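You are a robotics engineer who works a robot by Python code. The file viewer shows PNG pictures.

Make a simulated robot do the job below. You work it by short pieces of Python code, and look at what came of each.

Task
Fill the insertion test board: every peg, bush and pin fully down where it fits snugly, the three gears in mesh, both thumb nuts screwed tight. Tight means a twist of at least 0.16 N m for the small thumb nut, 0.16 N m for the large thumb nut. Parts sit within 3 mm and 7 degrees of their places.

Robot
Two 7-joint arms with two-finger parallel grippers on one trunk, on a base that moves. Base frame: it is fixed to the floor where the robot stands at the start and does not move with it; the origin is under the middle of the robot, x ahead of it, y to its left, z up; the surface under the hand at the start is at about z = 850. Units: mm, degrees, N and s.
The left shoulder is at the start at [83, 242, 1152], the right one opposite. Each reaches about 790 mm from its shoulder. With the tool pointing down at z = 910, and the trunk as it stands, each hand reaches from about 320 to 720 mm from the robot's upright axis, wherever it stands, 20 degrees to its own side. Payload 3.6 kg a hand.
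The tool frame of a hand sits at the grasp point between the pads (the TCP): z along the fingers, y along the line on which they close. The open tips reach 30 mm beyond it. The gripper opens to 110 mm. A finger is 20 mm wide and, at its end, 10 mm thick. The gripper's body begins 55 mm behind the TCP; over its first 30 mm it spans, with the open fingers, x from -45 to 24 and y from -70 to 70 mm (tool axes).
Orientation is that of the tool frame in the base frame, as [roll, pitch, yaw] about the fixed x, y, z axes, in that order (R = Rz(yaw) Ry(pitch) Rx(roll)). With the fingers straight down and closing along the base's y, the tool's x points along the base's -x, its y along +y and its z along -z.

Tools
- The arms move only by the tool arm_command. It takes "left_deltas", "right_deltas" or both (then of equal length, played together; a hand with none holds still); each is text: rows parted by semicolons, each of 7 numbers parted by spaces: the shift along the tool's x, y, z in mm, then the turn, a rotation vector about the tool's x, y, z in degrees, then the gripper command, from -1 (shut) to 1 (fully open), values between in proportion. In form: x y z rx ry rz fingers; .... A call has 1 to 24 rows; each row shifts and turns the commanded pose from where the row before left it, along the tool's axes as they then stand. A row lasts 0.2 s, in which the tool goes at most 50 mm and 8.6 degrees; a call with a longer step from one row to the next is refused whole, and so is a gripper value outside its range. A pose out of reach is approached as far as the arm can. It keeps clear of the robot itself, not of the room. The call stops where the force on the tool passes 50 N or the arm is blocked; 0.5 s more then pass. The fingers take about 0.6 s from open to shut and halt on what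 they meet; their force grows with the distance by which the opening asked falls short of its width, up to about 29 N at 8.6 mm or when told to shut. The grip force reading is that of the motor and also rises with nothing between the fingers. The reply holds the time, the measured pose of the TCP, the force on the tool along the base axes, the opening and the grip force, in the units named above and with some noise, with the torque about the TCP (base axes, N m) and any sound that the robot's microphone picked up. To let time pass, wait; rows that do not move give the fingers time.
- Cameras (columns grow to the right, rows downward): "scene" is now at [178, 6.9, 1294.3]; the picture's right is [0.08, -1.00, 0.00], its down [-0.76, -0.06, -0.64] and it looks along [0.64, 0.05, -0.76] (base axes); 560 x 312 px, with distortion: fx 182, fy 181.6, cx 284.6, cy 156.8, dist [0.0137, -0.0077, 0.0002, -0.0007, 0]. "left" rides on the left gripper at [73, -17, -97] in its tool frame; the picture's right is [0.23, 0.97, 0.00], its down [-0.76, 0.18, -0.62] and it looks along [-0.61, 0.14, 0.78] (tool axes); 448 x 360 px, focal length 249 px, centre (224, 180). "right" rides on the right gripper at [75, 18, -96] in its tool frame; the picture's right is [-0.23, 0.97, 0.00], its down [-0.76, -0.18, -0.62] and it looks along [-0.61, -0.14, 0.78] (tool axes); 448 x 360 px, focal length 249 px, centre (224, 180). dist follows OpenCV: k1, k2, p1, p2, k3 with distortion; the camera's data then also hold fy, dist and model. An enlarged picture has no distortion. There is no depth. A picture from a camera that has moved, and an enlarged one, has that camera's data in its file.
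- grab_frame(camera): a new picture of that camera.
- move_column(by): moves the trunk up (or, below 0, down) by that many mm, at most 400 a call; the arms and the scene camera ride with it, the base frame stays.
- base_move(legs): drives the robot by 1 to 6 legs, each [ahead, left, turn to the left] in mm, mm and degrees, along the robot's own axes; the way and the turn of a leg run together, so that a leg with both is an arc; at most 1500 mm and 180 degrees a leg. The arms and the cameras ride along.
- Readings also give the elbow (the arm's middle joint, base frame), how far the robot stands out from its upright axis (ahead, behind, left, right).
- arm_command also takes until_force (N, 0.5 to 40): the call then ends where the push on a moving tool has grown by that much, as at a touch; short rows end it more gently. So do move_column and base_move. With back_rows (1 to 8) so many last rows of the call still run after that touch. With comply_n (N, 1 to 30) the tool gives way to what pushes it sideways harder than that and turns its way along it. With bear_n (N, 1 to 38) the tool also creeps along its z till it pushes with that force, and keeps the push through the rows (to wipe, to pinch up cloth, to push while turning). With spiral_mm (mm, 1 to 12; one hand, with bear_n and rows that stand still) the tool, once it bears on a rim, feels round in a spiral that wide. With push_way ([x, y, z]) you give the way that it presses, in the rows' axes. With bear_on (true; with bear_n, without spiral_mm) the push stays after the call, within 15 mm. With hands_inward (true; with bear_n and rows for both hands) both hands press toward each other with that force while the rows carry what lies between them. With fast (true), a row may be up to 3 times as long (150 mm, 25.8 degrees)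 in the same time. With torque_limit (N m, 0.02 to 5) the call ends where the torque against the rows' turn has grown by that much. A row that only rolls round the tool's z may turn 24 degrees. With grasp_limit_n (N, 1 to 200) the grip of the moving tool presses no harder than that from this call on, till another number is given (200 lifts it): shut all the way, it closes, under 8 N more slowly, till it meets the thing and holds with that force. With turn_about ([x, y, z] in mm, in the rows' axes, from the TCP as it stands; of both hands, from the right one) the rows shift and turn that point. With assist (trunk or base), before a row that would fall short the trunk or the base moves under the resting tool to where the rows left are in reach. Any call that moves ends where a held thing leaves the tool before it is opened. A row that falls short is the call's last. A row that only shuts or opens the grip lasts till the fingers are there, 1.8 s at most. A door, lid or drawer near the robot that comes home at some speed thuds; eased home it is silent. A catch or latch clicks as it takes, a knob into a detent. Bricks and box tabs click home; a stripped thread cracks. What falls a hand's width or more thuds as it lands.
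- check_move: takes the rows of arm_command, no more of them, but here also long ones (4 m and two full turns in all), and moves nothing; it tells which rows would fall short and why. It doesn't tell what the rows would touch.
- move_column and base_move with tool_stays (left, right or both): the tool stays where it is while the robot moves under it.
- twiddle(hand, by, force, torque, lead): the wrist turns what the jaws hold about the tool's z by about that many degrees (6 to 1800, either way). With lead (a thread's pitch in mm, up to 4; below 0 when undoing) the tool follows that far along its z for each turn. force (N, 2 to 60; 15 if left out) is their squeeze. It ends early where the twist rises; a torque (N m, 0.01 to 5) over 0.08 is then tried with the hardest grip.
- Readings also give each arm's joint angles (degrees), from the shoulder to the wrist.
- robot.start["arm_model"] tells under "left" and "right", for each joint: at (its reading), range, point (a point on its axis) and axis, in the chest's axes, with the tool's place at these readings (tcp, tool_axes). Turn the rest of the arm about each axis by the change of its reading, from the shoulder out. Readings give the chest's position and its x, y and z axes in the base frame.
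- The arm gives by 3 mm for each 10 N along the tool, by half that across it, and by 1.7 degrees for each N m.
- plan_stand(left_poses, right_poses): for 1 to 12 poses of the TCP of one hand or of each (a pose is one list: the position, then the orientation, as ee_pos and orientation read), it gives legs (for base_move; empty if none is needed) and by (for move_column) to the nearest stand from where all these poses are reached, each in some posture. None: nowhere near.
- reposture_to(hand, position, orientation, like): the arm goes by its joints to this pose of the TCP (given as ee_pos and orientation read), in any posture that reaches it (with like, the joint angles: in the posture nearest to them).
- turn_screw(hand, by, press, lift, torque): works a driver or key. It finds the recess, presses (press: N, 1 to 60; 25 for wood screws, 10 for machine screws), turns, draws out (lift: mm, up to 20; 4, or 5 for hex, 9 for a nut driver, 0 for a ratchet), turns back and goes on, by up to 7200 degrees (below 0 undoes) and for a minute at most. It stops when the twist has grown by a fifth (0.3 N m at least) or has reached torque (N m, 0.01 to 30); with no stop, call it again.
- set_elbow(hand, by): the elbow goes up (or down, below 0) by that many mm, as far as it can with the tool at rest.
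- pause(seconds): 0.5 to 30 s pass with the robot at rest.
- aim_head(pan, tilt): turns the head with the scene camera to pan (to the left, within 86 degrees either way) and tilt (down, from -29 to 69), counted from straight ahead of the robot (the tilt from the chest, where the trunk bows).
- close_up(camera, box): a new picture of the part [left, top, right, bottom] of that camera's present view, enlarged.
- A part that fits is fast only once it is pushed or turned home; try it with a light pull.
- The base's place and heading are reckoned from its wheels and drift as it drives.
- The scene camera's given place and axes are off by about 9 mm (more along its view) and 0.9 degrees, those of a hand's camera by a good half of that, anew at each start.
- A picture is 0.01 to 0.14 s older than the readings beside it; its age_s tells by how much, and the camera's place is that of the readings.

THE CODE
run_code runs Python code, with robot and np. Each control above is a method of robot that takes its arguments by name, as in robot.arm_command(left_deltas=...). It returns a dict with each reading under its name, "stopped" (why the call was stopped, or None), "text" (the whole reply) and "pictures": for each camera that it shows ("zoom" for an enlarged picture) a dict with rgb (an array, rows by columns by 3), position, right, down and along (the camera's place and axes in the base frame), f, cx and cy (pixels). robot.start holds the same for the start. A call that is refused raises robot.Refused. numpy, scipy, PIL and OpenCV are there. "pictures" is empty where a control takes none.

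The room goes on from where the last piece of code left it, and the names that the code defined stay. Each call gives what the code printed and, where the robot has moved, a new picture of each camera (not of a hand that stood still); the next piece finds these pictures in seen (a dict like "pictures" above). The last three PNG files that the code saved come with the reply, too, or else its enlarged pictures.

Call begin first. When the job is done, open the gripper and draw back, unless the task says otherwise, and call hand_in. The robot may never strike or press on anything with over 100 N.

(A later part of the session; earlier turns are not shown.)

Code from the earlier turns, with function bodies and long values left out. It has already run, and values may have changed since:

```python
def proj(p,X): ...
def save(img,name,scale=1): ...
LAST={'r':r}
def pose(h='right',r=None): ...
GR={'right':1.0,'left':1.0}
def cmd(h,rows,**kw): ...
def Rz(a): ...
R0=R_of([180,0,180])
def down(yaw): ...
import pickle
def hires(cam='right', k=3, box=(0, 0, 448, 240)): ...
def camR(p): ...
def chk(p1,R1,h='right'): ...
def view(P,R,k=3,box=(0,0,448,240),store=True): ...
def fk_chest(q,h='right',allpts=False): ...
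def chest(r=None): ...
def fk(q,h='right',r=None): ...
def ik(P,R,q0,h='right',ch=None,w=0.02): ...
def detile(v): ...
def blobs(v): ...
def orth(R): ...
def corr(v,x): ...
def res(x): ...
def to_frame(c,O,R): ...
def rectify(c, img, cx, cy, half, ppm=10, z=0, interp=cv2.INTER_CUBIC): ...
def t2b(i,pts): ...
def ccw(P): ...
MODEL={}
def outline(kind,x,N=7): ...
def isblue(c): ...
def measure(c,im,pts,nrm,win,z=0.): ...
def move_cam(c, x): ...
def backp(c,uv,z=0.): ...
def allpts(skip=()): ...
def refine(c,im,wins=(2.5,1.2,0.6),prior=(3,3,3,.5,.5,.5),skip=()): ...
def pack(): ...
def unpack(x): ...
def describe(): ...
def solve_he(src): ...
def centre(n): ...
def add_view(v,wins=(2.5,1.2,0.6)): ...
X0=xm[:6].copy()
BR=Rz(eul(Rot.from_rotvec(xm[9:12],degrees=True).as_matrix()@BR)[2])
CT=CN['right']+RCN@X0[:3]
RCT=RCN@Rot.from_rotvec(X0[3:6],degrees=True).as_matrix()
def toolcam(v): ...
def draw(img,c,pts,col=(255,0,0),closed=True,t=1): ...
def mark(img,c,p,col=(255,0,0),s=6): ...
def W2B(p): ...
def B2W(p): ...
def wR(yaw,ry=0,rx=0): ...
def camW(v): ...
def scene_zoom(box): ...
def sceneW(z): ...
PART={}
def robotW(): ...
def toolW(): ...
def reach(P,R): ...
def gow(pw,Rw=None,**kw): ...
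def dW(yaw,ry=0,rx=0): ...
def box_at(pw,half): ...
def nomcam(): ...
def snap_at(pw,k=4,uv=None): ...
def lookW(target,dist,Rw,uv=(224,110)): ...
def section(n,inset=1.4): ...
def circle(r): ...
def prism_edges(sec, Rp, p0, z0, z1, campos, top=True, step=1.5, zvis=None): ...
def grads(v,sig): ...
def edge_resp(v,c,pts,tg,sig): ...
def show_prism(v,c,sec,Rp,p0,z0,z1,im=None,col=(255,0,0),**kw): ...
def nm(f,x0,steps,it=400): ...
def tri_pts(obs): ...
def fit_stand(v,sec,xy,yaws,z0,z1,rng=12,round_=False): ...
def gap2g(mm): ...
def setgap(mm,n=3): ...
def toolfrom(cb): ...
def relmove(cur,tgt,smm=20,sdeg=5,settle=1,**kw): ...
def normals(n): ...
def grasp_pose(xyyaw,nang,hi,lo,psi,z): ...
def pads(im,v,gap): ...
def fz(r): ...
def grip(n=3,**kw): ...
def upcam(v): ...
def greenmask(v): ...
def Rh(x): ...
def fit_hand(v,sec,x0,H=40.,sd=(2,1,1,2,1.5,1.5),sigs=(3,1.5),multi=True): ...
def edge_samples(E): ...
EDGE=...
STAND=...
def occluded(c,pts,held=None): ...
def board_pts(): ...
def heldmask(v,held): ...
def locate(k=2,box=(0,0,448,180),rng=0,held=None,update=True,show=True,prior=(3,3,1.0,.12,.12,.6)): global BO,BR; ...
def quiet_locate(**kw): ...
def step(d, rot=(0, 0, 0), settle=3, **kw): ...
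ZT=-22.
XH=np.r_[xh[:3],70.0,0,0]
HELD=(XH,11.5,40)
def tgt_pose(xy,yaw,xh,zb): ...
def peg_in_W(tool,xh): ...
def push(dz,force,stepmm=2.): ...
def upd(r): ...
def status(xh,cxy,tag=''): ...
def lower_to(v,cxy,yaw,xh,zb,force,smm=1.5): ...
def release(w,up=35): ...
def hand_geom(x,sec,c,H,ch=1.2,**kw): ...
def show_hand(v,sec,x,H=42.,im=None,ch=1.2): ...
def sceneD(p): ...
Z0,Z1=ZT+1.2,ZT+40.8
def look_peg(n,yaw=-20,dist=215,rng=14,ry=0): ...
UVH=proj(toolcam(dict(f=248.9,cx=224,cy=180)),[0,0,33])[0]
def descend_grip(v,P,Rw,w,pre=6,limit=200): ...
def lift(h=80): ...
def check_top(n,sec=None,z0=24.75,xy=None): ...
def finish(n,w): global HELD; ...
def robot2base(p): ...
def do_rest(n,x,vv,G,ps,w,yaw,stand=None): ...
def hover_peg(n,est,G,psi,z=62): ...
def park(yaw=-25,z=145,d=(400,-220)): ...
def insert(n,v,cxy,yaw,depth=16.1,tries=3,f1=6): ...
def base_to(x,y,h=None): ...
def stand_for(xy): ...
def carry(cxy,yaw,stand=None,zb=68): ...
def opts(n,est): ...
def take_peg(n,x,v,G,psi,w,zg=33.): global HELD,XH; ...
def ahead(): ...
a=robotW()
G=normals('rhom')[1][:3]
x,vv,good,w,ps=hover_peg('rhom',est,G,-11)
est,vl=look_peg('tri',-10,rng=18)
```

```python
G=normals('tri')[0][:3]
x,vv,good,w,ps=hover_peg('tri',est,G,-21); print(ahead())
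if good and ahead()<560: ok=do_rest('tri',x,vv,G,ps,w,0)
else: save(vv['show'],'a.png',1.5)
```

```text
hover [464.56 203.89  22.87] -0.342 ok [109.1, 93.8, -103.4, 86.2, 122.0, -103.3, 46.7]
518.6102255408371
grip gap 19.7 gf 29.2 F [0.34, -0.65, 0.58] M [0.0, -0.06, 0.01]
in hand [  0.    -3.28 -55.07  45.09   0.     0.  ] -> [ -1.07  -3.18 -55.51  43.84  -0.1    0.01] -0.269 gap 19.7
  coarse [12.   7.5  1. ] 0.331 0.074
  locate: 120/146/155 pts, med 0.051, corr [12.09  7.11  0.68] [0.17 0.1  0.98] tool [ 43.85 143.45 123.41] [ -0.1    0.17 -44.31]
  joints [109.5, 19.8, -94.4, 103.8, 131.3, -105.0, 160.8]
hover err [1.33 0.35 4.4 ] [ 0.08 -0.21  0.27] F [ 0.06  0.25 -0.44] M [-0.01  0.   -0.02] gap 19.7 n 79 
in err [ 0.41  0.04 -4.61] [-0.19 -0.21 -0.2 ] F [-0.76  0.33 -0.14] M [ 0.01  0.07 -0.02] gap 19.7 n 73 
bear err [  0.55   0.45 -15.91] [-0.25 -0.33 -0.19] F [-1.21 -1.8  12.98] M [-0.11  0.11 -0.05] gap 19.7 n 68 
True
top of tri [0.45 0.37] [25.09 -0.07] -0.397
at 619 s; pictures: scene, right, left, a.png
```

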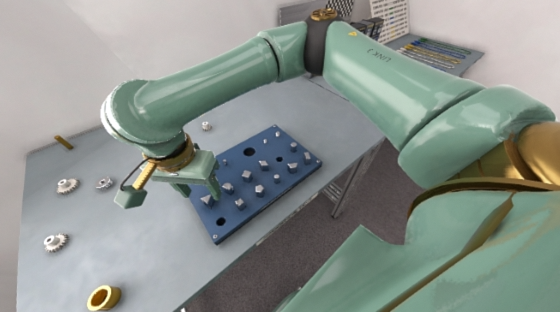

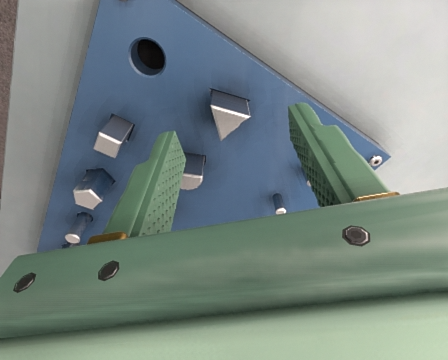

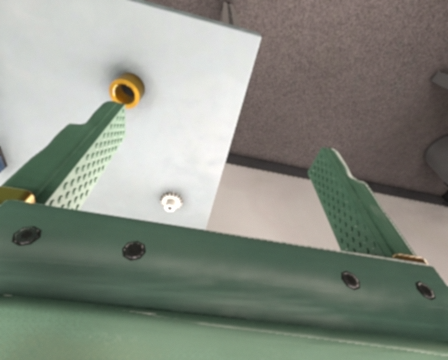

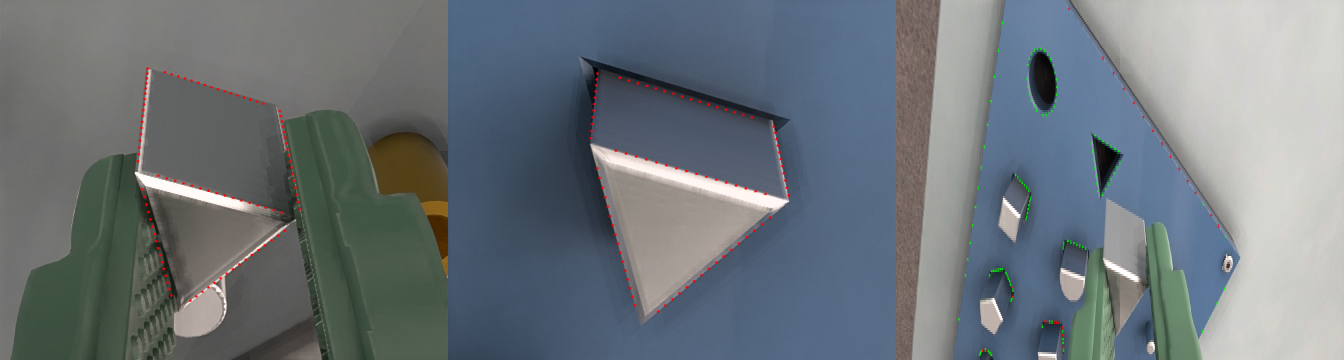

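```python
def to_side(x=100,y=820,yaw=-10):
    gow(np.r_[toolW()[0][:2],max(150,toolW()[0][2])]); park(yaw,150,(400,-250)); park(yaw,150,(300,-430)); base_to(x,y,0)
to_side(110,815)
PART['hex']=np.array([442,127.])
est,vl=look_peg('hex',-10,rng=18); print(opts('hex',est),LAST['r']['right_joint angles'],ahead())
o=opts('hex',est); i=int(np.argmin([abs(t[2]+25) for t in o])); G=normals('hex')[i][:3]
x,vv,good,w,ps=hover_peg('hex',est,G,o[i][2]); print(ahead(),ps)
xh3=x[2]-ps; yaw=60*round((xh3-15)/60); print('insert psi',yaw-xh3)
if good and ahead()<560: ok=do_rest('hex',x,vv,G,ps,w,yaw)
else: save(np.hstack([vl['show'],vv['show']]),'a.png',1.3)
```

```text
hex [433.6  130.57  35.17] [(np.float64(-0.269), array([433.6, 130.6,  35.2])), (np.float64(-0.263), array([433.5, 130.4,  39.2])), (np.float64(-0.263), array([433.5, 130.4,  39.2])), (np.float64(-0.262), array([433.4, 130.4,  39.6]))]
[(134.75, 19.1, np.float64(-100.1), 'ins', np.float64(-135.2)), (-165.0, 19.1, np.float64(-39.8), 'ins', np.float64(-75.0)), (-105.25, 19.1, np.float64(-160.1), 'ins', np.float64(-195.2)), (-45.13, 19.1, np.float64(-100.0), 'ins', np.float64(-135.1)), (14.73, 19.1, np.float64(-40.1), 'ins', np.float64(-75.3)), (74.9, 19.1, np.float64(-159.9), 'ins', np.float64(-195.1))] [106.3, 101.6, -91.0, 80.6, 126.3, -115.6, 27.7] 494.59147383618324
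hover [433.16 130.48  33.99] -0.313 ok [98.0, 99.3, -93.1, 77.0, 123.2, -102.1, 49.6]
494.59147383618324 -39.82994029768949
insert psi -13.817148742909893
grip gap 17.9 gf 29.0 F [0.06, 0.19, 0.22] M [0.02, 0.03, -0.02]
in hand [  0.     0.24 -54.9   75.     0.     0.  ] -> [  0.21   0.28 -54.79  75.59  -0.12   0.34] -0.22 gap 17.9
  coarse [13.5  0.   1. ] 0.346 0.075
  locate: 112/118/152 pts, med 0.038, corr [14.2   1.15  0.02] [0.05 0.04 1.2 ] tool [ 42.37 -78.92 122.47] [ -0.06   0.   -13.97]
  joints [96.3, 45.0, -78.9, 118.6, 133.7, -122.3, 131.0]
hover err [-1.06  1.23  3.93] [ 0.5  -0.   60.55] F [-0.49  0.47 -0.34] M [-0.   -0.01 -0.01] gap 17.9 n 74 
in err [ 0.39  0.1  -3.57] [-0.18 -0.2  59.7 ] F [-1.34 -0.01 -1.  ] M [-0.06  0.12 -0.03] gap 17.9 n 73 STOP
bear err [  0.49   0.2  -16.81] [-0.32 -0.23 59.71] F [-2.12 -1.68 13.36] M [-0.1   0.12 -0.04] gap 17.7 n 69 
True
top of hex [ 0.13 -0.03] [25.09 -0.39] -0.392
at 676 s; pictures: scene, right, left, a.png
```

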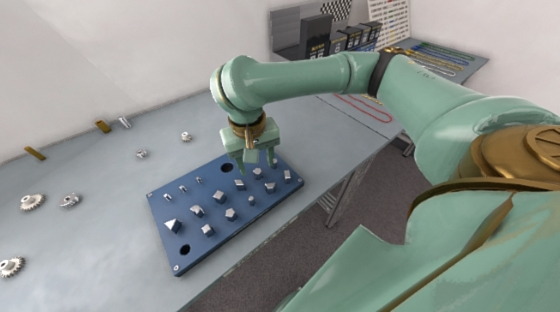

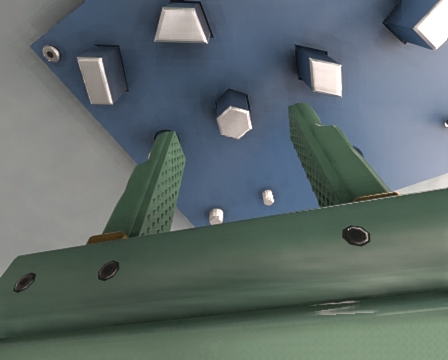

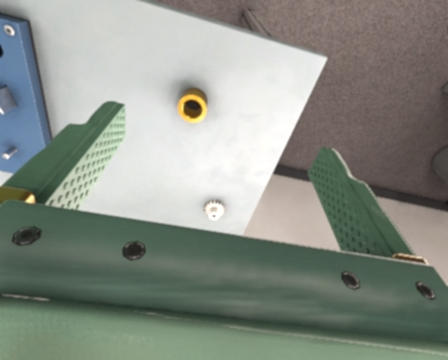

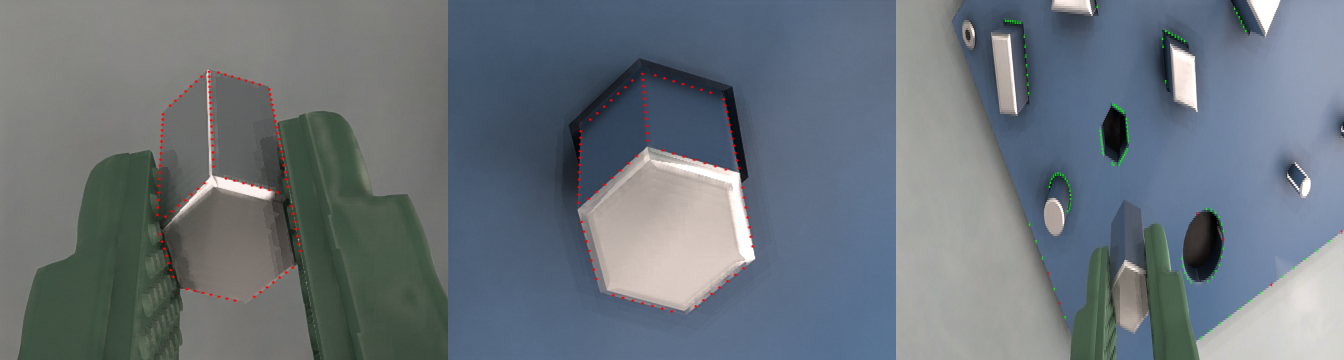

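```python
def vrows(dz,n):
    d=pose()[1].T@np.array([0,0,dz/n]); return [list(d)+[0,0,0,GR['right']] for _ in range(n)]
def still(n): return [[0,0,0,0,0,0,GR['right']] for _ in range(n)]
def push(dz,force,stepmm=2.):
    n=min(int(np.ceil(dz/stepmm)),21); return cmd('right',vrows(-dz,n)+still(3),until_force=force)
def lift(h=80):
    r=cmd('right',vrows(8,2)+vrows(h-8,3)+still(2))
    if r['stopped']: raise RuntimeError(r['stopped'])
    return r
def release(w,up=35):
    setgap(w+9,3); r=cmd('right',vrows(10,2)+vrows(up-10,2)+still(2))
    if r['stopped']: raise RuntimeError(r['stopped'])
    return r
def bear(F=15,n=8):
    d=pose()[1].T@np.array([0,0,-1.])
    if d[2]>0.999: return cmd('right',still(n),bear_n=F)
    return cmd('right',still(n),bear_n=F,push_way=[float(a) for a in d])
def insert(n,v,cxy,yaw,depth=16.1,tries=3,f1=6,z0=0.):
    if v['n']<40: raise RuntimeError('poor fix')
    relmove(v['tool'],tgt_pose(cxy,yaw,XH,z0+4),settle=2,smm=15)
    for k in range(tries):
        v,pp=status(XH,cxy,'hover')
        if v['n']<20: raise RuntimeError('poor fix')
        r=lower_to(v,cxy,yaw,XH,z0-6,f1); v,pp=status(XH,cxy,'in')
        if pp[2]<z0-3.5: break
        if pp[2]<z0-1.3:
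            r=push(5,10,1); v,pp=status(XH,cxy,'in2')
            if pp[2]<z0-3.5: break
        if k+1<tries: cmd('right',vrows(z0+3-pp[2],1)+still(3))
    else: return False,v
    r=push(depth+pp[2]+4,10); r=bear(); v,pp=status(XH,cxy,'bear')
    return -2<pp[2]+depth<1.0,v
gow(np.r_[toolW()[0][:2],150]); park(0,150,(400,-250)); park(0,150,(300,-430)); base_to(-480,815,0)
a=robotW()
for ry in (-15,-22):
    gow([a[0]+395,a[1]-665,110],dW(0,ry)); print(ry,LAST['r']['right_joint angles'],ahead()-toolW()[0][0],LAST['r']['stands out'])
print(reach(W2B([a[0]+400,a[1]-665,33]),BR@dW(0,-15)))
```

```text
-15 [96.1, 96.6, -83.0, 80.1, 122.5, -94.0, 11.6] 31.44987044195861 [424.0, 326.0, 599.0, 720.0]
-22 [96.5, 100.0, -84.5, 82.6, 121.6, -83.6, 5.6] 21.585868808951943 [419.0, 326.0, 599.0, 724.0]
(True, 'every row is in reach')
at 689 s; pictures: scene, right, left
```

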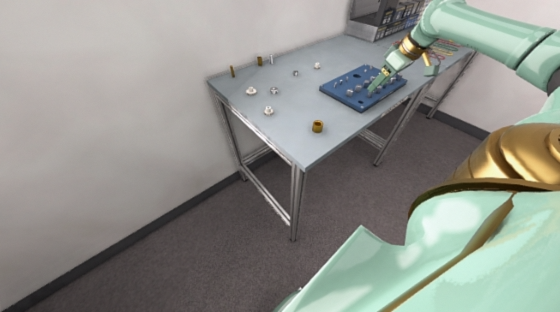

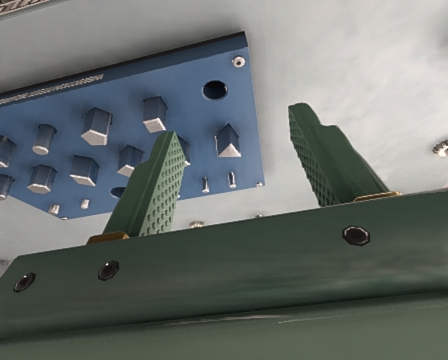

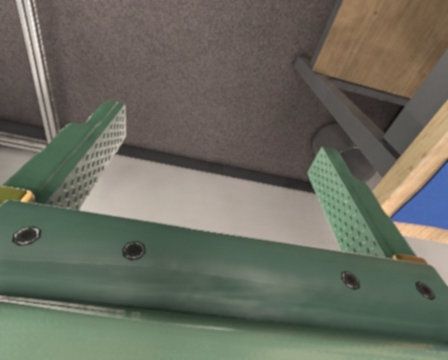

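```python
a=robotW(); gow([a[0]+330,a[1]-600,150],dW(0,-15)); base_to(110,815,0)
gow([460,185,100],dW(0,-15)); upd(robot.pause(seconds=.5)); print(ahead())
v=hires('right',3,(75,0,373,240)); v['im']=detile(v); v['cb']=camW(v); VW=v
x,al=fit_stand(v,section('rl'),[516,158],[0],Z0,Z1,rng=18,round_=True); print(x,al)
im=np.clip(v['im']*1.2,0,255).astype(np.uint8).copy(); show_prism(v,v['cb'],section('rl'),np.eye(3),np.r_[x[:2],0],Z0,Z1,im=im)
for xe in (560,570,580): draw(im,v['cb'],[[xe,80,ZT],[xe,300,ZT]],(0,255,255),False)
save(im[:600],'a.png',1.2); est=x
```

```text
497.43058291222405
[514.42 155.15   0.16] [(np.float64(-0.266), array([514.4, 155.2,   0.2]))]
at 699 s; pictures: scene, right, left, a.png
```

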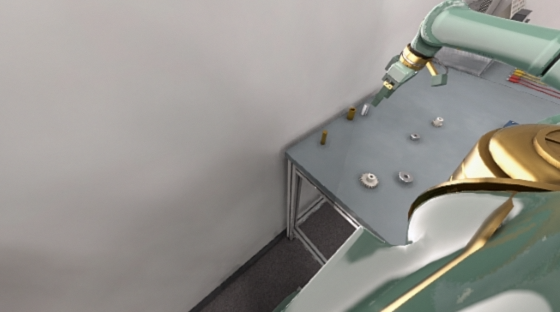

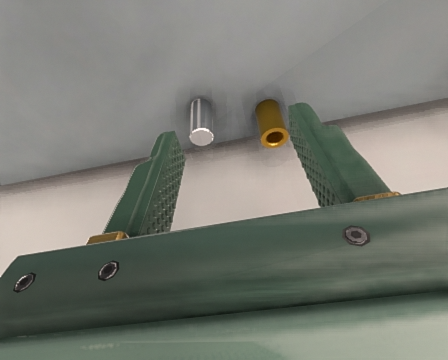

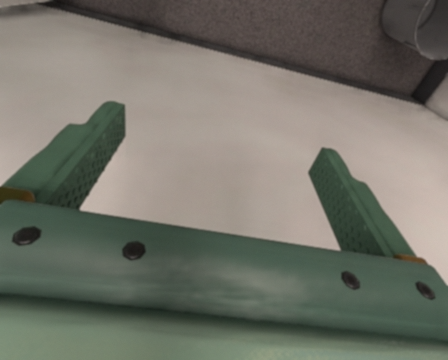

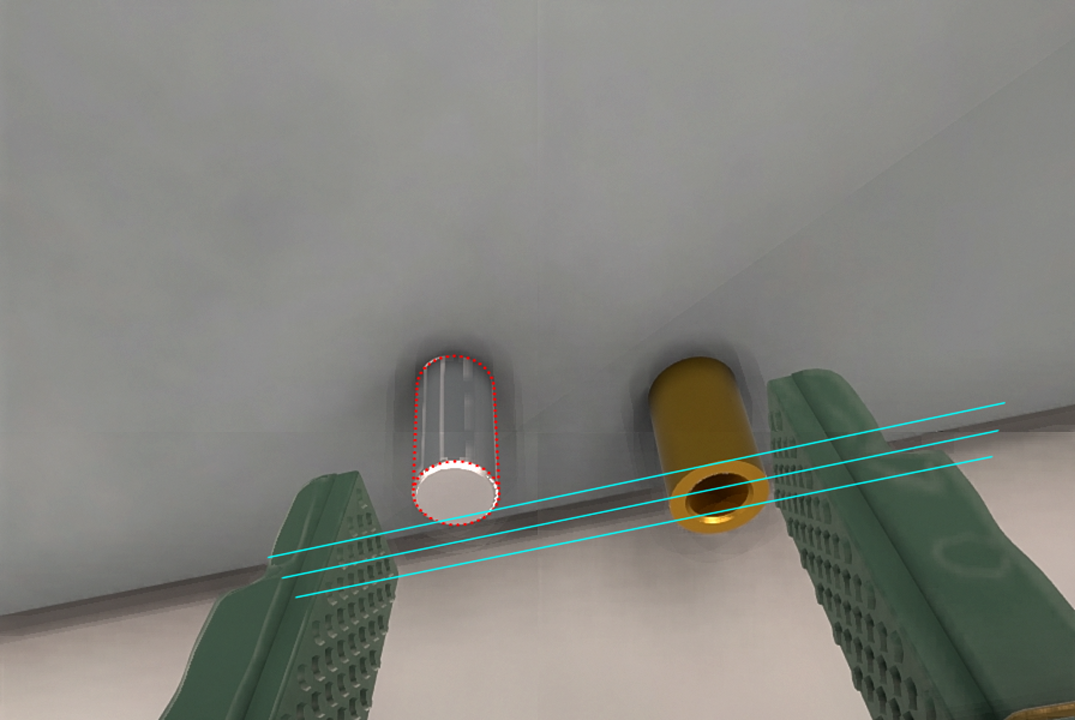

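```python
def fit_cyl(v,xy,r0,zt0,zb=ZT+.8,free=(1,1,1,1),rng=6):
    c=v['cb']; x,al=fit_stand(v,circle(r0),xy,[0],zb,zt0,rng=rng,round_=True)
    def f(y,sig): return -edge_resp(v,c,*prism_edges(circle(y[2]),np.eye(3),np.array([y[0],y[1],0]),zb,y[3],c['position'])[:2],sig).mean()
    y=np.r_[x[:2],r0,zt0]
    for sig in(3,1.5,1): y,e=nm(lambda y:f(y,sig),y,[.4,.4,.3,1])
    return y,e
for zt in (16,20,24): print(fit_cyl(VW,[532,215],11,zt,rng=8))
def tilt_pose(xy,zg,psi,ry):
    # the part's axis crosses the tool's axis 22 mm beyond the TCP, at height zg
    Rw=dW(psi,ry); return np.r_[xy[:2],zg]-22*Rw[:,2],Rw
P,Rw=tilt_pose(est,11.5,0,-15); print(P)
setgap(42); gow(P+[-25,0,50],Rw,smm=15); gow(P+[0,0,30],Rw,smm=8,until_force=6); upd(robot.pause(seconds=.5)); print(ahead(),LAST['r']['right_mean force'])
vv=snap_at(np.r_[est[:2],0],3.5)
x,al=fit_stand(vv,section('rl'),est[:2],[0],Z0,Z1,rng=4,round_=True); print(x,al)
save(show_prism(vv,vv['cb'],section('rl'),np.eye(3),np.r_[x[:2],0],Z0,Z1),'a.png',1.4)
```

```text
(array([534.21, 216.57,   9.96,  19.46]), np.float64(-0.19734401828531936))
(array([533.14, 215.09,  11.75,  18.67]), np.float64(-0.2816251134693735))
(array([533.12, 215.09,  11.74,  18.68]), np.float64(-0.281658599577886))
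[508.73 155.15  32.75]
546.430582912224 [-0.4, 0.32, -0.23]
[513.11 154.76   2.12] [(np.float64(-0.29), array([513.1, 154.8,   2.1]))]
at 703 s; pictures: scene, right, a.png
```

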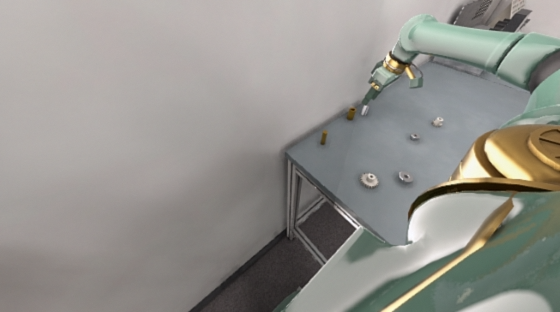

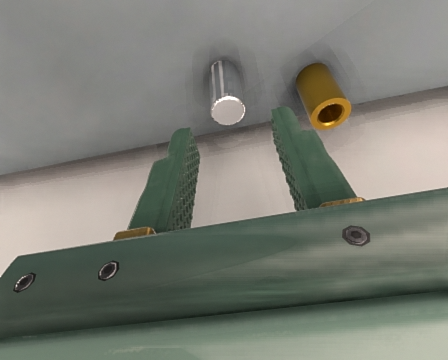

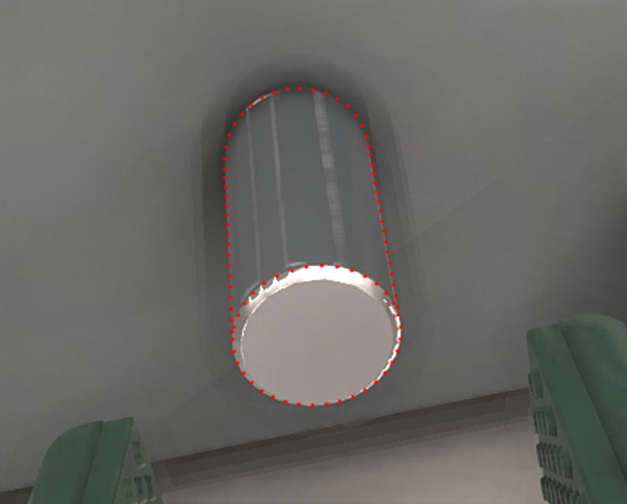

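```python
def take_round(xy,v,r_,H,zg,psi,ry,ch=1.2,back=0,fit=True):
    global HELD,XH
    P,Rw=tilt_pose(xy,zg,psi,ry); zt=descend_grip(v,P,Rw,2*r_); lift(45)
    if back: gow(toolW()[0]+[-back,0,35],smm=20)
    else: lift(35)
    upd(robot.pause(seconds=.5)); Ru=Rw@R0.T
    x0=np.r_[Ru.T@(np.r_[xy[:2],ZT]-np.r_[P[:2],zt])+[0,.25,0],0,0,-ry]
    uv=proj(upcam(dict(f=248.9,cx=224,cy=180)),x0[:3]+Rh(x0)@[0,0,H/2])[0]
    vh=snap_at(None,3.2,uv=uv); vh['uv']=uv
    def geom(x,sec,c,H_,**kw): return prism_edges(sec,Rh(x),np.array(x[:3]),ch,H_-ch,c['position'],**kw)
    global hand_geom
    old=hand_geom; hand_geom=geom
    try: xh,e=fit_hand(vh,circle(r_),x0,H=H,sd=(2,.2,.6,.01,.5,.7))
    finally: hand_geom=old
    print('in hand',x0,'->',xh,round(e,3),'gap',LAST['r']['right_finger_gap'])
    vh['show']=show_hand(vh,circle(r_),xh,H,ch=ch)
    XH=np.r_[xh[:3],0,0,-ry]; HELD=(XH,r_,H); return vh,xh,x0
vh,xh,x0=take_round(x,vv,10,42,11.5,0,-15,back=60); save(vh['show'],'a.png',1.5)
```

```text
grip gap 18.6 gf 29.2 F [0.19, 0.22, -0.01] M [-0.02, 0.0, -0.02]
in hand [ -8.87   0.25 -55.12   0.     0.    15.  ] -> [ -7.81   0.17 -55.04  -0.    -0.19  15.53] -0.171 gap 18.5
at 711 s; pictures: scene, right, a.png
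```

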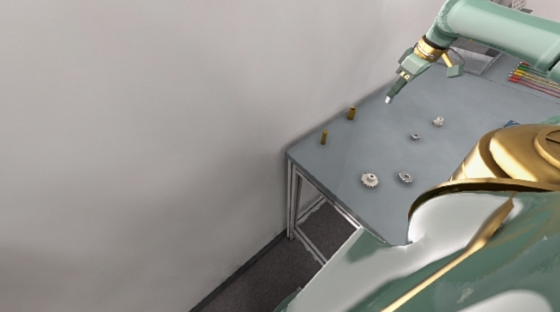

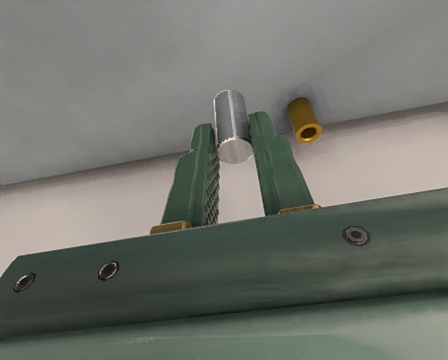

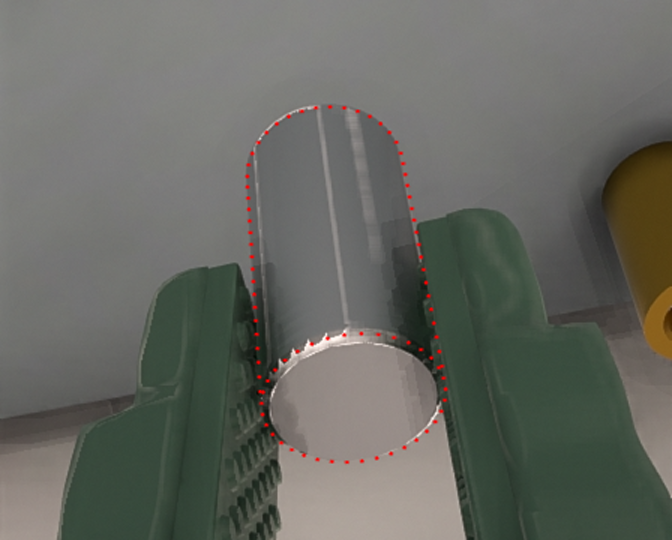

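```python
n='rl'; cxy=centre(n); w=20
v=carry(cxy,0,(-520,330,0)); s0=v['show']
ok,v=insert(n,v,cxy,0); print(ok)
im=finish(n,w) if ok else snap_at(None,4,uv=UVH)['rgb']
save(np.hstack([s0,im]),'a.png')
```

```text
coarse [19.5  0.   1. ] 0.281 0.078
  locate: 162/184/193 pts, med 0.038, corr [17.62  0.41  1.01] [ 0.   -0.02  1.35] tool [-16.03 135.67 123.56] [ -0.14 -15.19   1.21]
  joints [92.3, 44.3, -73.9, 117.9, 115.7, -119.8, 111.0]
hover err [-0.32  0.26  5.2 ] [-0.23 -0.04  0.09] F [ 0.4  -0.06 -0.96] M [-0.01  0.03  0.02] gap 18.5 n 83 
in err [-0.15  0.2  -6.21] [0.04 0.56 0.05] F [ 1.23 -0.59 -0.11] M [-0.01 -0.06  0.03] gap 18.5 n 65 
bear err [  0.24   0.46 -15.78] [0.1  0.04 0.05] F [-1.12 -1.95 14.44] M [-0.05 -0.01 -0.01] gap 18.5 n 58 
True
top of rl [-0.08  0.16] [25.45 -1.65] -0.381
at 737 s; pictures: scene, right, left, a.png
```

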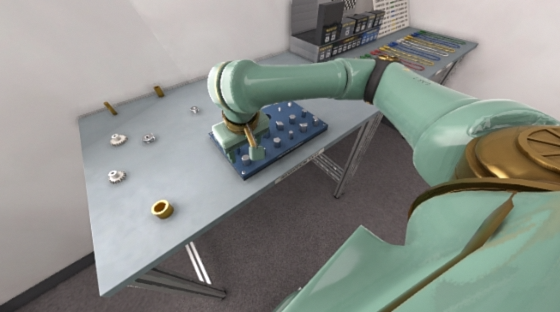

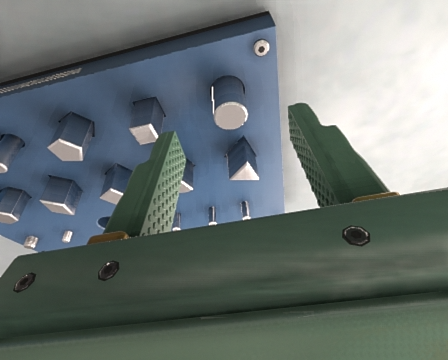

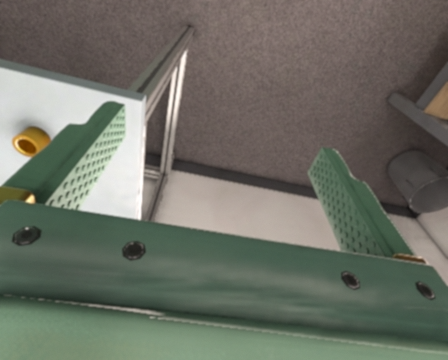

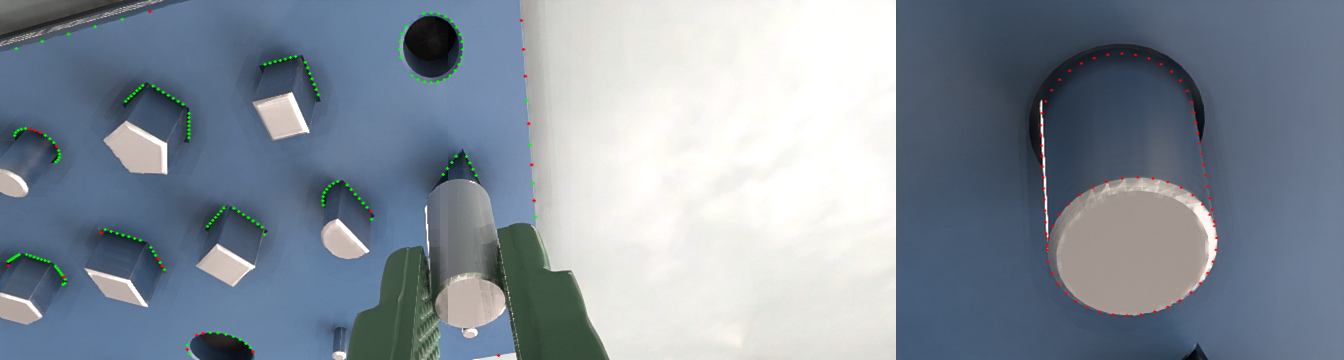

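```python
pickle.dump(dict(MODEL=MODEL,EDGE=EDGE,X0=X0,CT=CT,RCT=RCT,PART=PART),open('model.pkl','wb'))
gow(np.r_[toolW()[0][:2],150]); park(0,150,(430,-200)); setgap(110); base_to(-335,185,0)
gow([60,0,150],dW(0)); upd(robot.pause(seconds=.5)); v=locate(rng=15)
SHV=[];STV=[]
for tgt,lst,yaws in (([110,85,10],SHV,((0,-12),(70,-5),(-35,-8))),([110,-105,8],STV,((0,-12),(70,-5),(130,-5)))):
  for yaw,ry in yaws:
    Rw=dW(yaw,ry); P=lookW(tgt,225,Rw,uv=(224,115)); gow(np.r_[P[:2],max(125,P[2])],Rw); gow(P,Rw); upd(robot.pause(seconds=.5))
    v=locate(k=3,box=(0,0,448,240),show=False); lst.append(v)
def crop(v,pw,h=(330,150),img=None):
    u,w_=proj(v['cb'],pw)[0].astype(int); im=np.clip(v['im'],0,255).astype(np.uint8) if img is None else img
    u=int(np.clip(u,h[0],im.shape[1]-h[0])); w_=int(np.clip(w_,h[1],im.shape[0]-h[1])); return im[w_-h[1]:w_+h[1],u-h[0]:u+h[0]]
save(np.vstack([np.hstack([crop(a,[110,85,10]),crop(b,[110,-105,8])]) for a,b in zip(SHV,STV)]),'a.png')
```

```text
coarse [-1.5  1.5  0. ] 0.307 0.084
  locate: 133/152/166 pts, med 0.053, corr [-1.97  2.31 -0.05] [ 0.11 -0.04  0.22] tool [ 57.88   2.77 151.56] [-0.03 -0.05  0.32]
  locate: 70/79/85 pts, med 0.026, corr [0.7  0.29 0.09] [ 0.09 -0.01  0.04] tool [ 65.64  95.84 116.19] [  0.2  -12.23   0.12]
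  locate: 69/80/93 pts, med 0.053, corr [-0.45 -0.93 -0.86] [ 0.21 -0.07  0.09] tool [ 89.93  59.9  118.57] [ 0.2  -5.29 69.85]
  locate: 177/186/191 pts, med 0.036, corr [ 0.28  1.87 -0.04] [-0.09 -0.   -0.05] tool [ 84.98 115.73 116.77] [  0.07  -8.08 -34.95]
  locate: 59/67/71 pts, med 0.031, corr [ 0.02 -0.5  -0.49] [ 0.19 -0.14  0.09] tool [ 65.81 -96.2  111.74] [ -0.14 -11.92  -0.07]
  locate: 104/129/174 pts, med 0.052, corr [ 0.26 -0.57 -0.41] [ 0.07 -0.01 -0.14] tool [  89.42 -133.04  116.15] [ 0.26 -4.86 69.84]
  locate: 114/136/160 pts, med 0.070, corr [0.56 0.39 0.45] [ 0.13  0.15 -0.  ] tool [ 125.07 -135.53  116.59] [ -0.01  -5.04 130.27]
at 764 s; pictures: scene, right, left, a.png
```

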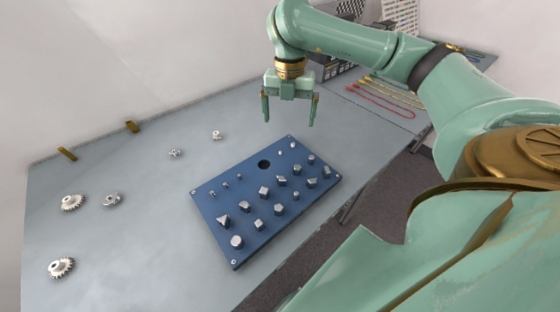

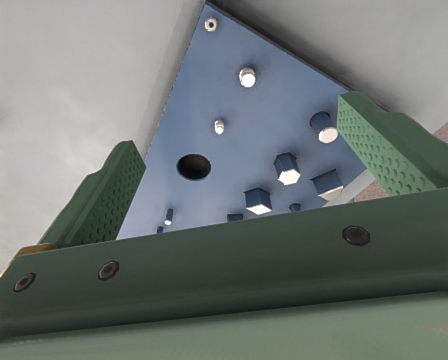

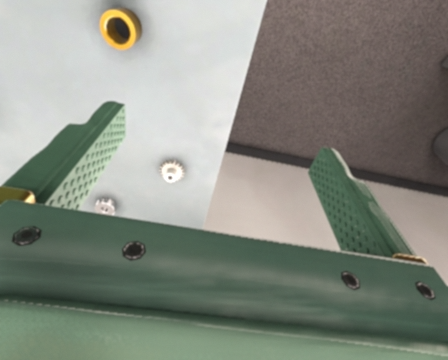

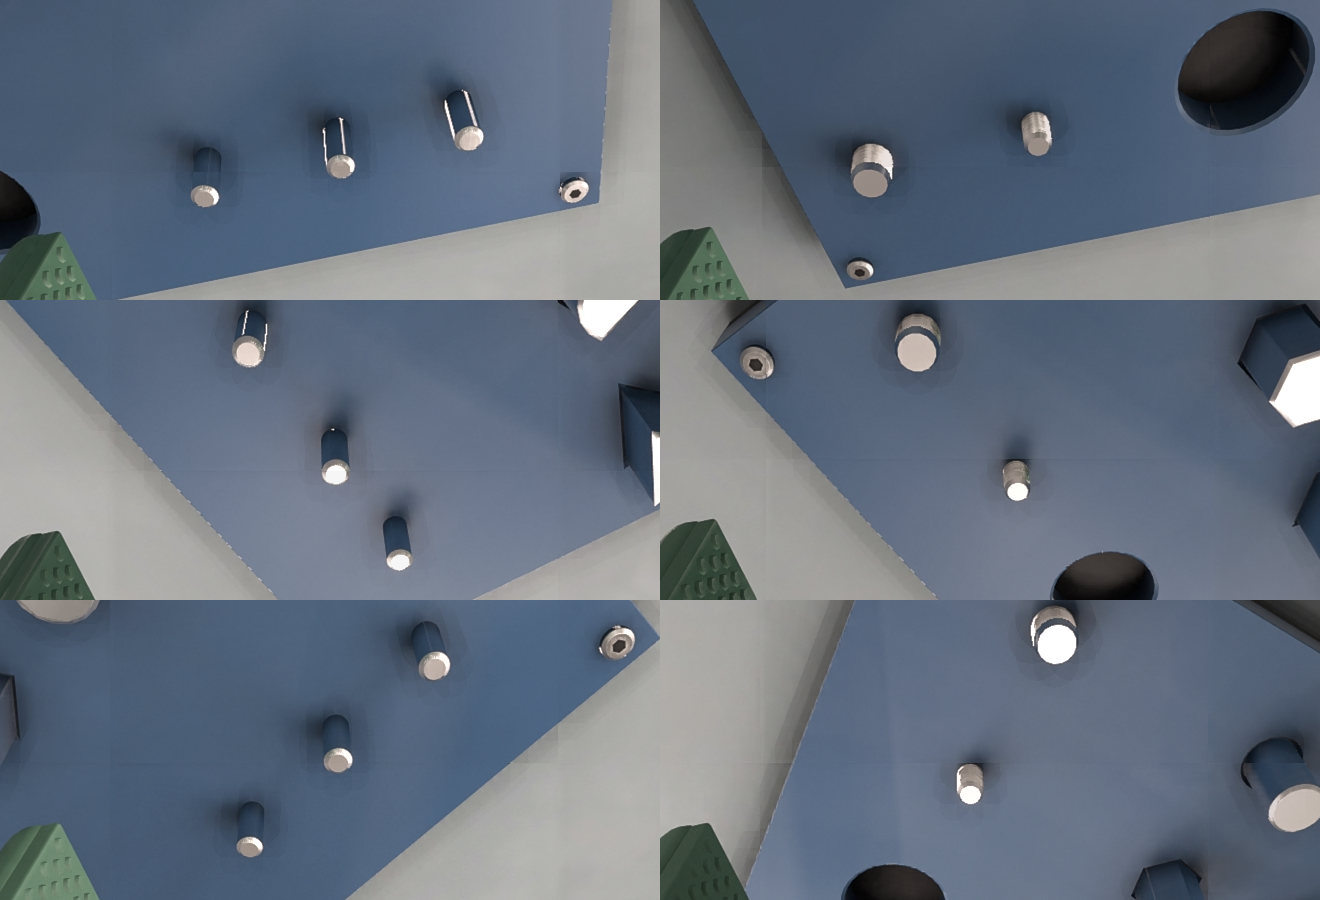

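```python
def fit_post(vs,xy,r0,z0):
    def f(y,sig,top_only=False):
        t=0
        for v in vs:
            pts,tg,kd=prism_edges(circle(y[2]),np.eye(3),np.array([y[0],y[1],0]),0,y[3],v['cb']['position'],step=.7)
            t-=edge_resp(v,v['cb'],pts,tg,sig).mean()
        return t
    outs=[]
    for dz in(-4,-2,0,2,4):
        y=np.r_[xy,r0,z0+dz]
        for sig in(3,1.5,1): y,e=nm(lambda y:f(y,sig),y,[.4,.4,.3,1],250)
        outs.append((e,y))
    return min(outs,key=lambda t:t[0])
POST={}
ims=[np.clip(v['im'],0,255).astype(np.uint8).copy() for v in SHV+STV]
for n,vs,r0,z0,o in (('s1',SHV,4,21,0),('s2',SHV,4,21,0),('s3',SHV,4,21,0),('nS',STV,3.6,13,3),('nL',STV,5.5,14,3)):
    e,y=fit_post(vs,STAND[n][0],r0,z0); POST[n]=y; print(n,y,e)
    for i,v in enumerate(vs): show_prism(v,v['cb'],circle(y[2]),np.eye(3),np.r_[y[:2],0],0,y[3],im=ims[o+i],step=2)
rows=[]
for i in range(3):
    rows.append(np.hstack([crop(SHV[i],np.r_[POST[n][:2],10],(45,45),ims[i]) for n in('s1','s2','s3')]+[crop(STV[i],np.r_[POST[n][:2],7],(45,45),ims[3+i]) for n in('nS','nL')]))
save(np.vstack(rows),'a.png',2.8)
```

```text
s1 [110.11 124.09   4.04  18.65] -0.9664054394169845
s2 [110.07  87.75   3.94  18.54] -0.8975524685962699
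s3 [109.91  47.06   4.06  18.62] -0.8672955444950301
nS [109.8  -90.98   3.9   10.18] -0.9068290711449916
nL [ 109.53 -141.16    5.1    11.96] -1.0483932675691425
at 764 s; pictures: a.png
```

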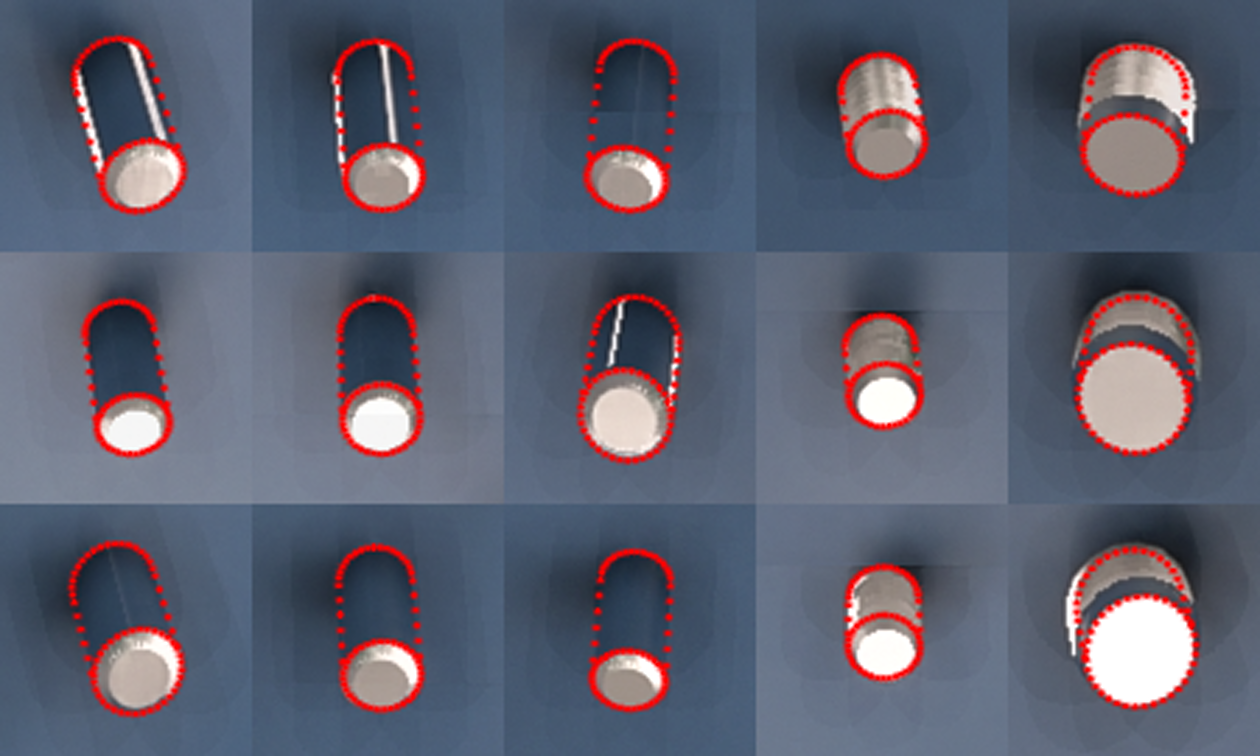

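```python
for n in POST: STAND[n]=(POST[n][:2],POST[n][2]+1,POST[n][3]+1.5)
def look_at(xy,z,yaw=0,dist=215,k=3.5,ry=0):
    T=np.r_[xy,z]; Rw=dW(yaw,ry); P=lookW(T,dist,Rw)
    gow(np.r_[P[:2],max(P[2],125)],Rw); gow(P,Rw,smm=25); upd(robot.pause(seconds=.5)); return snap_at(T,k)
park(0,150,(430,-200)); base_to(-480,560,0)
BV=[look_at([-15,364],-8,0),look_at([-15,364],-8,50,ry=-12)]; ims=[]
for v in BV:
    y,e=min([fit_cyl(v,[-15,364],18,zt,rng=12) for zt in(4,8,12)],key=lambda t:t[1]); print(y,e)
    pr=[(edge_resp(v,v['cb'],*[a[:36] for a in (np.c_[y[:2]+circle(r_)[0],np.full(36,y[3]+.8)],np.c_[-circle(1)[0][:,1],circle(1)[0][:,0],np.zeros(36)])],1).mean(),r_) for r_ in np.arange(9,17,.1)]
    print(sorted(pr)[-4:])
    ims.append(show_prism(v,v['cb'],circle(y[2]),np.eye(3),np.r_[y[:2],0],ZT+.8,y[3]))
save(np.hstack(ims),'a.png',1.4)
```

```text
[-14.22 364.34  17.87   6.63] -0.32894844933206463
[(np.float64(0.3355478185740702), np.float64(12.899999999999986)), (np.float64(0.3502330629623), np.float64(12.999999999999986)), (np.float64(0.3529241325619627), np.float64(13.199999999999985)), (np.float64(0.35946883643935834), np.float64(13.099999999999985))]
[-13.38 364.12  17.95   6.51] -0.3289916553029596
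[(np.float64(0.37010534046022747), np.float64(12.899999999999986)), (np.float64(0.3839396756406535), np.float64(12.999999999999986)), (np.float64(0.38429989978462836), np.float64(13.199999999999985)), (np.float64(0.38892579343982087), np.float64(13.099999999999985))]
at 778 s; pictures: scene, right, left, a.png
```

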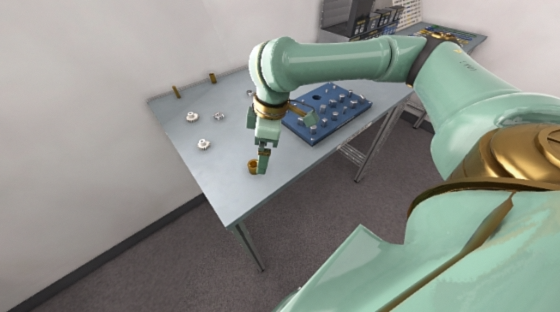

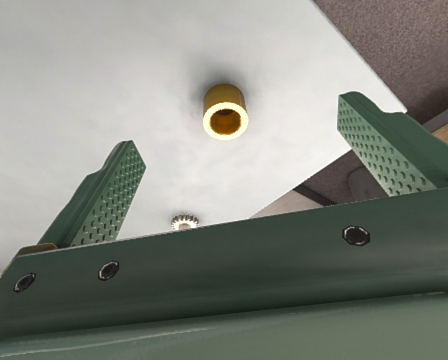

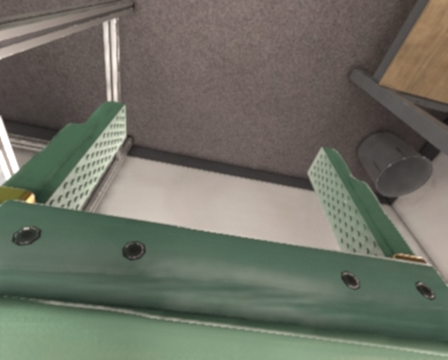

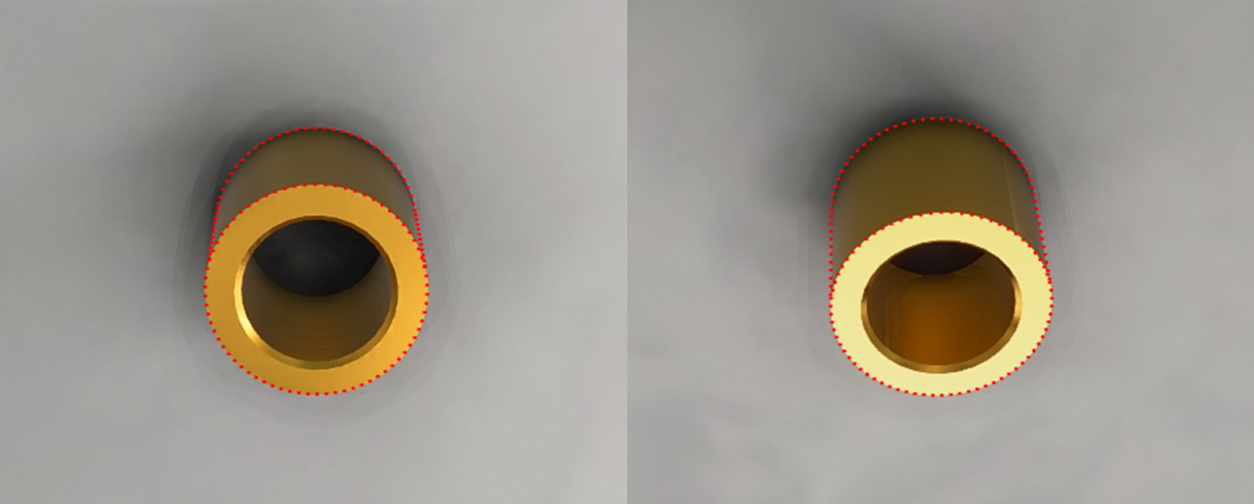

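```python
def hover_round(xy,r_,z0,z1,zg,psi,ry=0,dz=26,gapx=22):
    P,Rw=tilt_pose(xy,zg,psi,ry); gow(np.r_[P[:2],max(toolW()[0][2],P[2]+55)],Rw); setgap(2*r_+gapx); gow(P+[0,0,dz],Rw,smm=15); upd(robot.pause(seconds=.5))
    v=snap_at(np.r_[xy[:2],(z0+z1)/2],3.2); x,al=fit_stand(v,circle(r_),xy[:2],[0],z0,z1,rng=4,round_=True)
    v['show']=show_prism(v,v['cb'],circle(r_),np.eye(3),np.r_[x[:2],0],z0,z1)
    good=np.linalg.norm(x[:2]-xy[:2])<3.6 and al[0][0]<-0.16; print('hover',x,al[0][0],good,ahead()); return x,v,good
x,vv,good=hover_round(np.array([-13.8,364.2]),17.9,ZT+.3,6.5,5.5,20)
if good:
    vh,xh,x0=take_round(x,vv,17.9,28.5,5.5,20,0,ch=.1); save(np.hstack([vv['show'],vh['show']]),'a.png',1.4)
```

```text
hover [-13.52 364.2   -0.08] -0.322 True 42.5832550207092
grip gap 35.7 gf 28.6 F [-0.19, 0.03, -0.01] M [-0.01, 0.0, 0.03]
in hand [ -0.     0.25 -49.56   0.     0.     0.  ] -> [ -0.78   0.17 -49.53  -0.    -0.18  -0.18] -0.306 gap 35.7
at 790 s; pictures: scene, right, a.png
```

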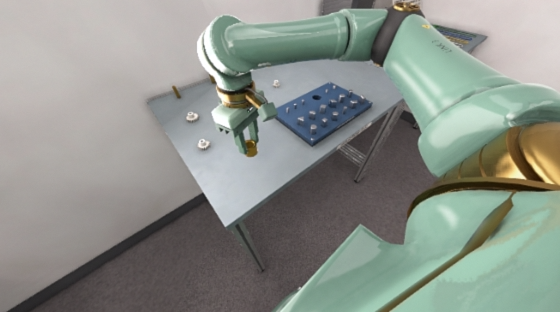

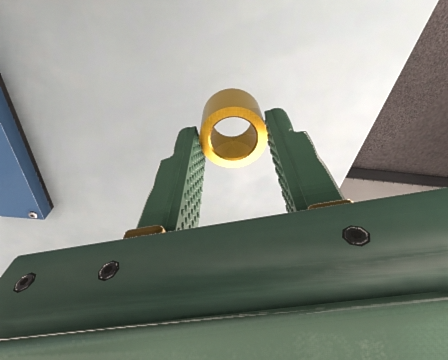

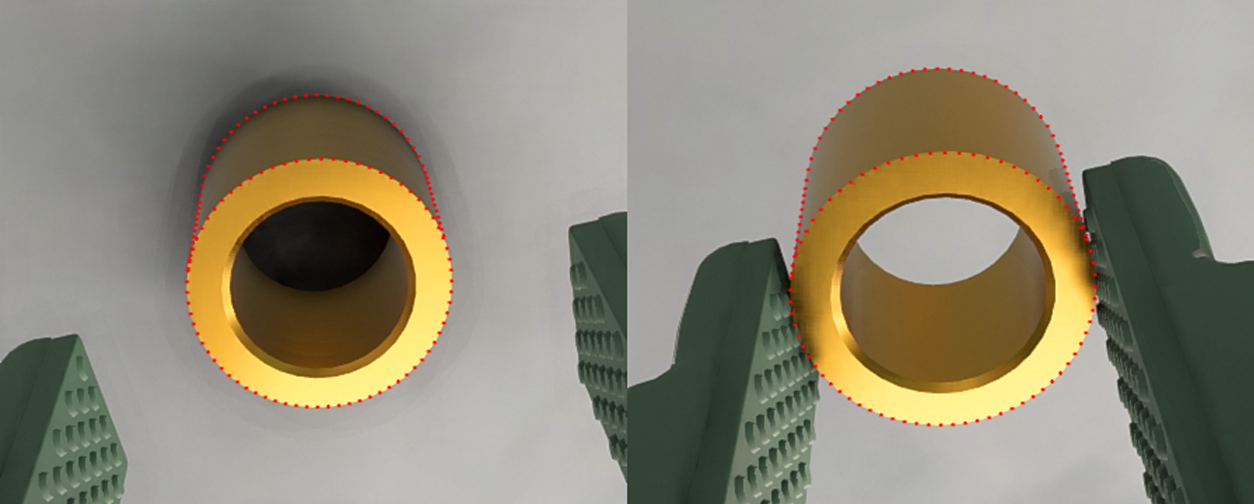

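```python
def carry(cxy,yaw,stand=None,zb=68,rng=30):
    p,Rw=toolW(); a=robotW(); sh=a[:2]+Rz(a[2])[:2,:2]@np.array([83,-242]); d=p[:2]-sh; L=np.linalg.norm(d)
    gow(np.r_[p[:2],max(p[2],135)]) if p[2]<125 and L<520 else None
    gow(np.r_[sh+d*min(1,430/L),max(p[2],135)])
    base_to(*(stand or stand_for(cxy)))
    P,Rw=tgt_pose(cxy,yaw,XH,zb); gow(np.r_[P[:2],max(135,P[2])]); gow(np.r_[P[:2],max(135,P[2])],Rw); gow(P,Rw); upd(robot.pause(seconds=.5))
    v=locate(rng=rng,held=HELD); print('  joints',LAST['r']['right_joint angles']); return v
cxy=centre('bore')
v=carry(cxy,110,(-335,170,0)); s0=v['show']
ok,v=insert('bore',v,cxy,110); print(ok)
save(np.vstack([np.hstack([s0,snap_at(None,3,uv=UVH)['rgb']]),np.hstack([v['show'],np.zeros((360,448,3),np.uint8)])]),'a.png')
```

```text
coarse [-4.5  3.   0. ] 0.33 0.075
  locate: 95/110/125 pts, med 0.047, corr [-2.83  4.57  0.13] [0.03 0.05 0.44] tool [105.43 -24.06 117.07] [  0.01   0.38 110.43]
  joints [92.6, 47.0, -75.6, 117.2, 133.1, -125.2, 2.9]
hover err [ 0.79 -0.43  5.14] [  0.06  -0.12 110.09] F [ 0.21  0.09 -1.09] M [-0.    0.01  0.  ] gap 35.7 n 62 
in err [ 0.16  0.09 -6.83] [  0.23  -0.03 110.08] F [-0.69 -0.8  -1.4 ] M [-0.06  0.06 -0.04] gap 35.7 n 50 
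bear err [  0.31   0.19 -16.66] [  0.06   0.02 110.17] F [-2.63 -1.76 12.68] M [-0.06  0.01  0.04] gap 35.7 n 45 
True
at 809 s; pictures: scene, right, left, a.png
```

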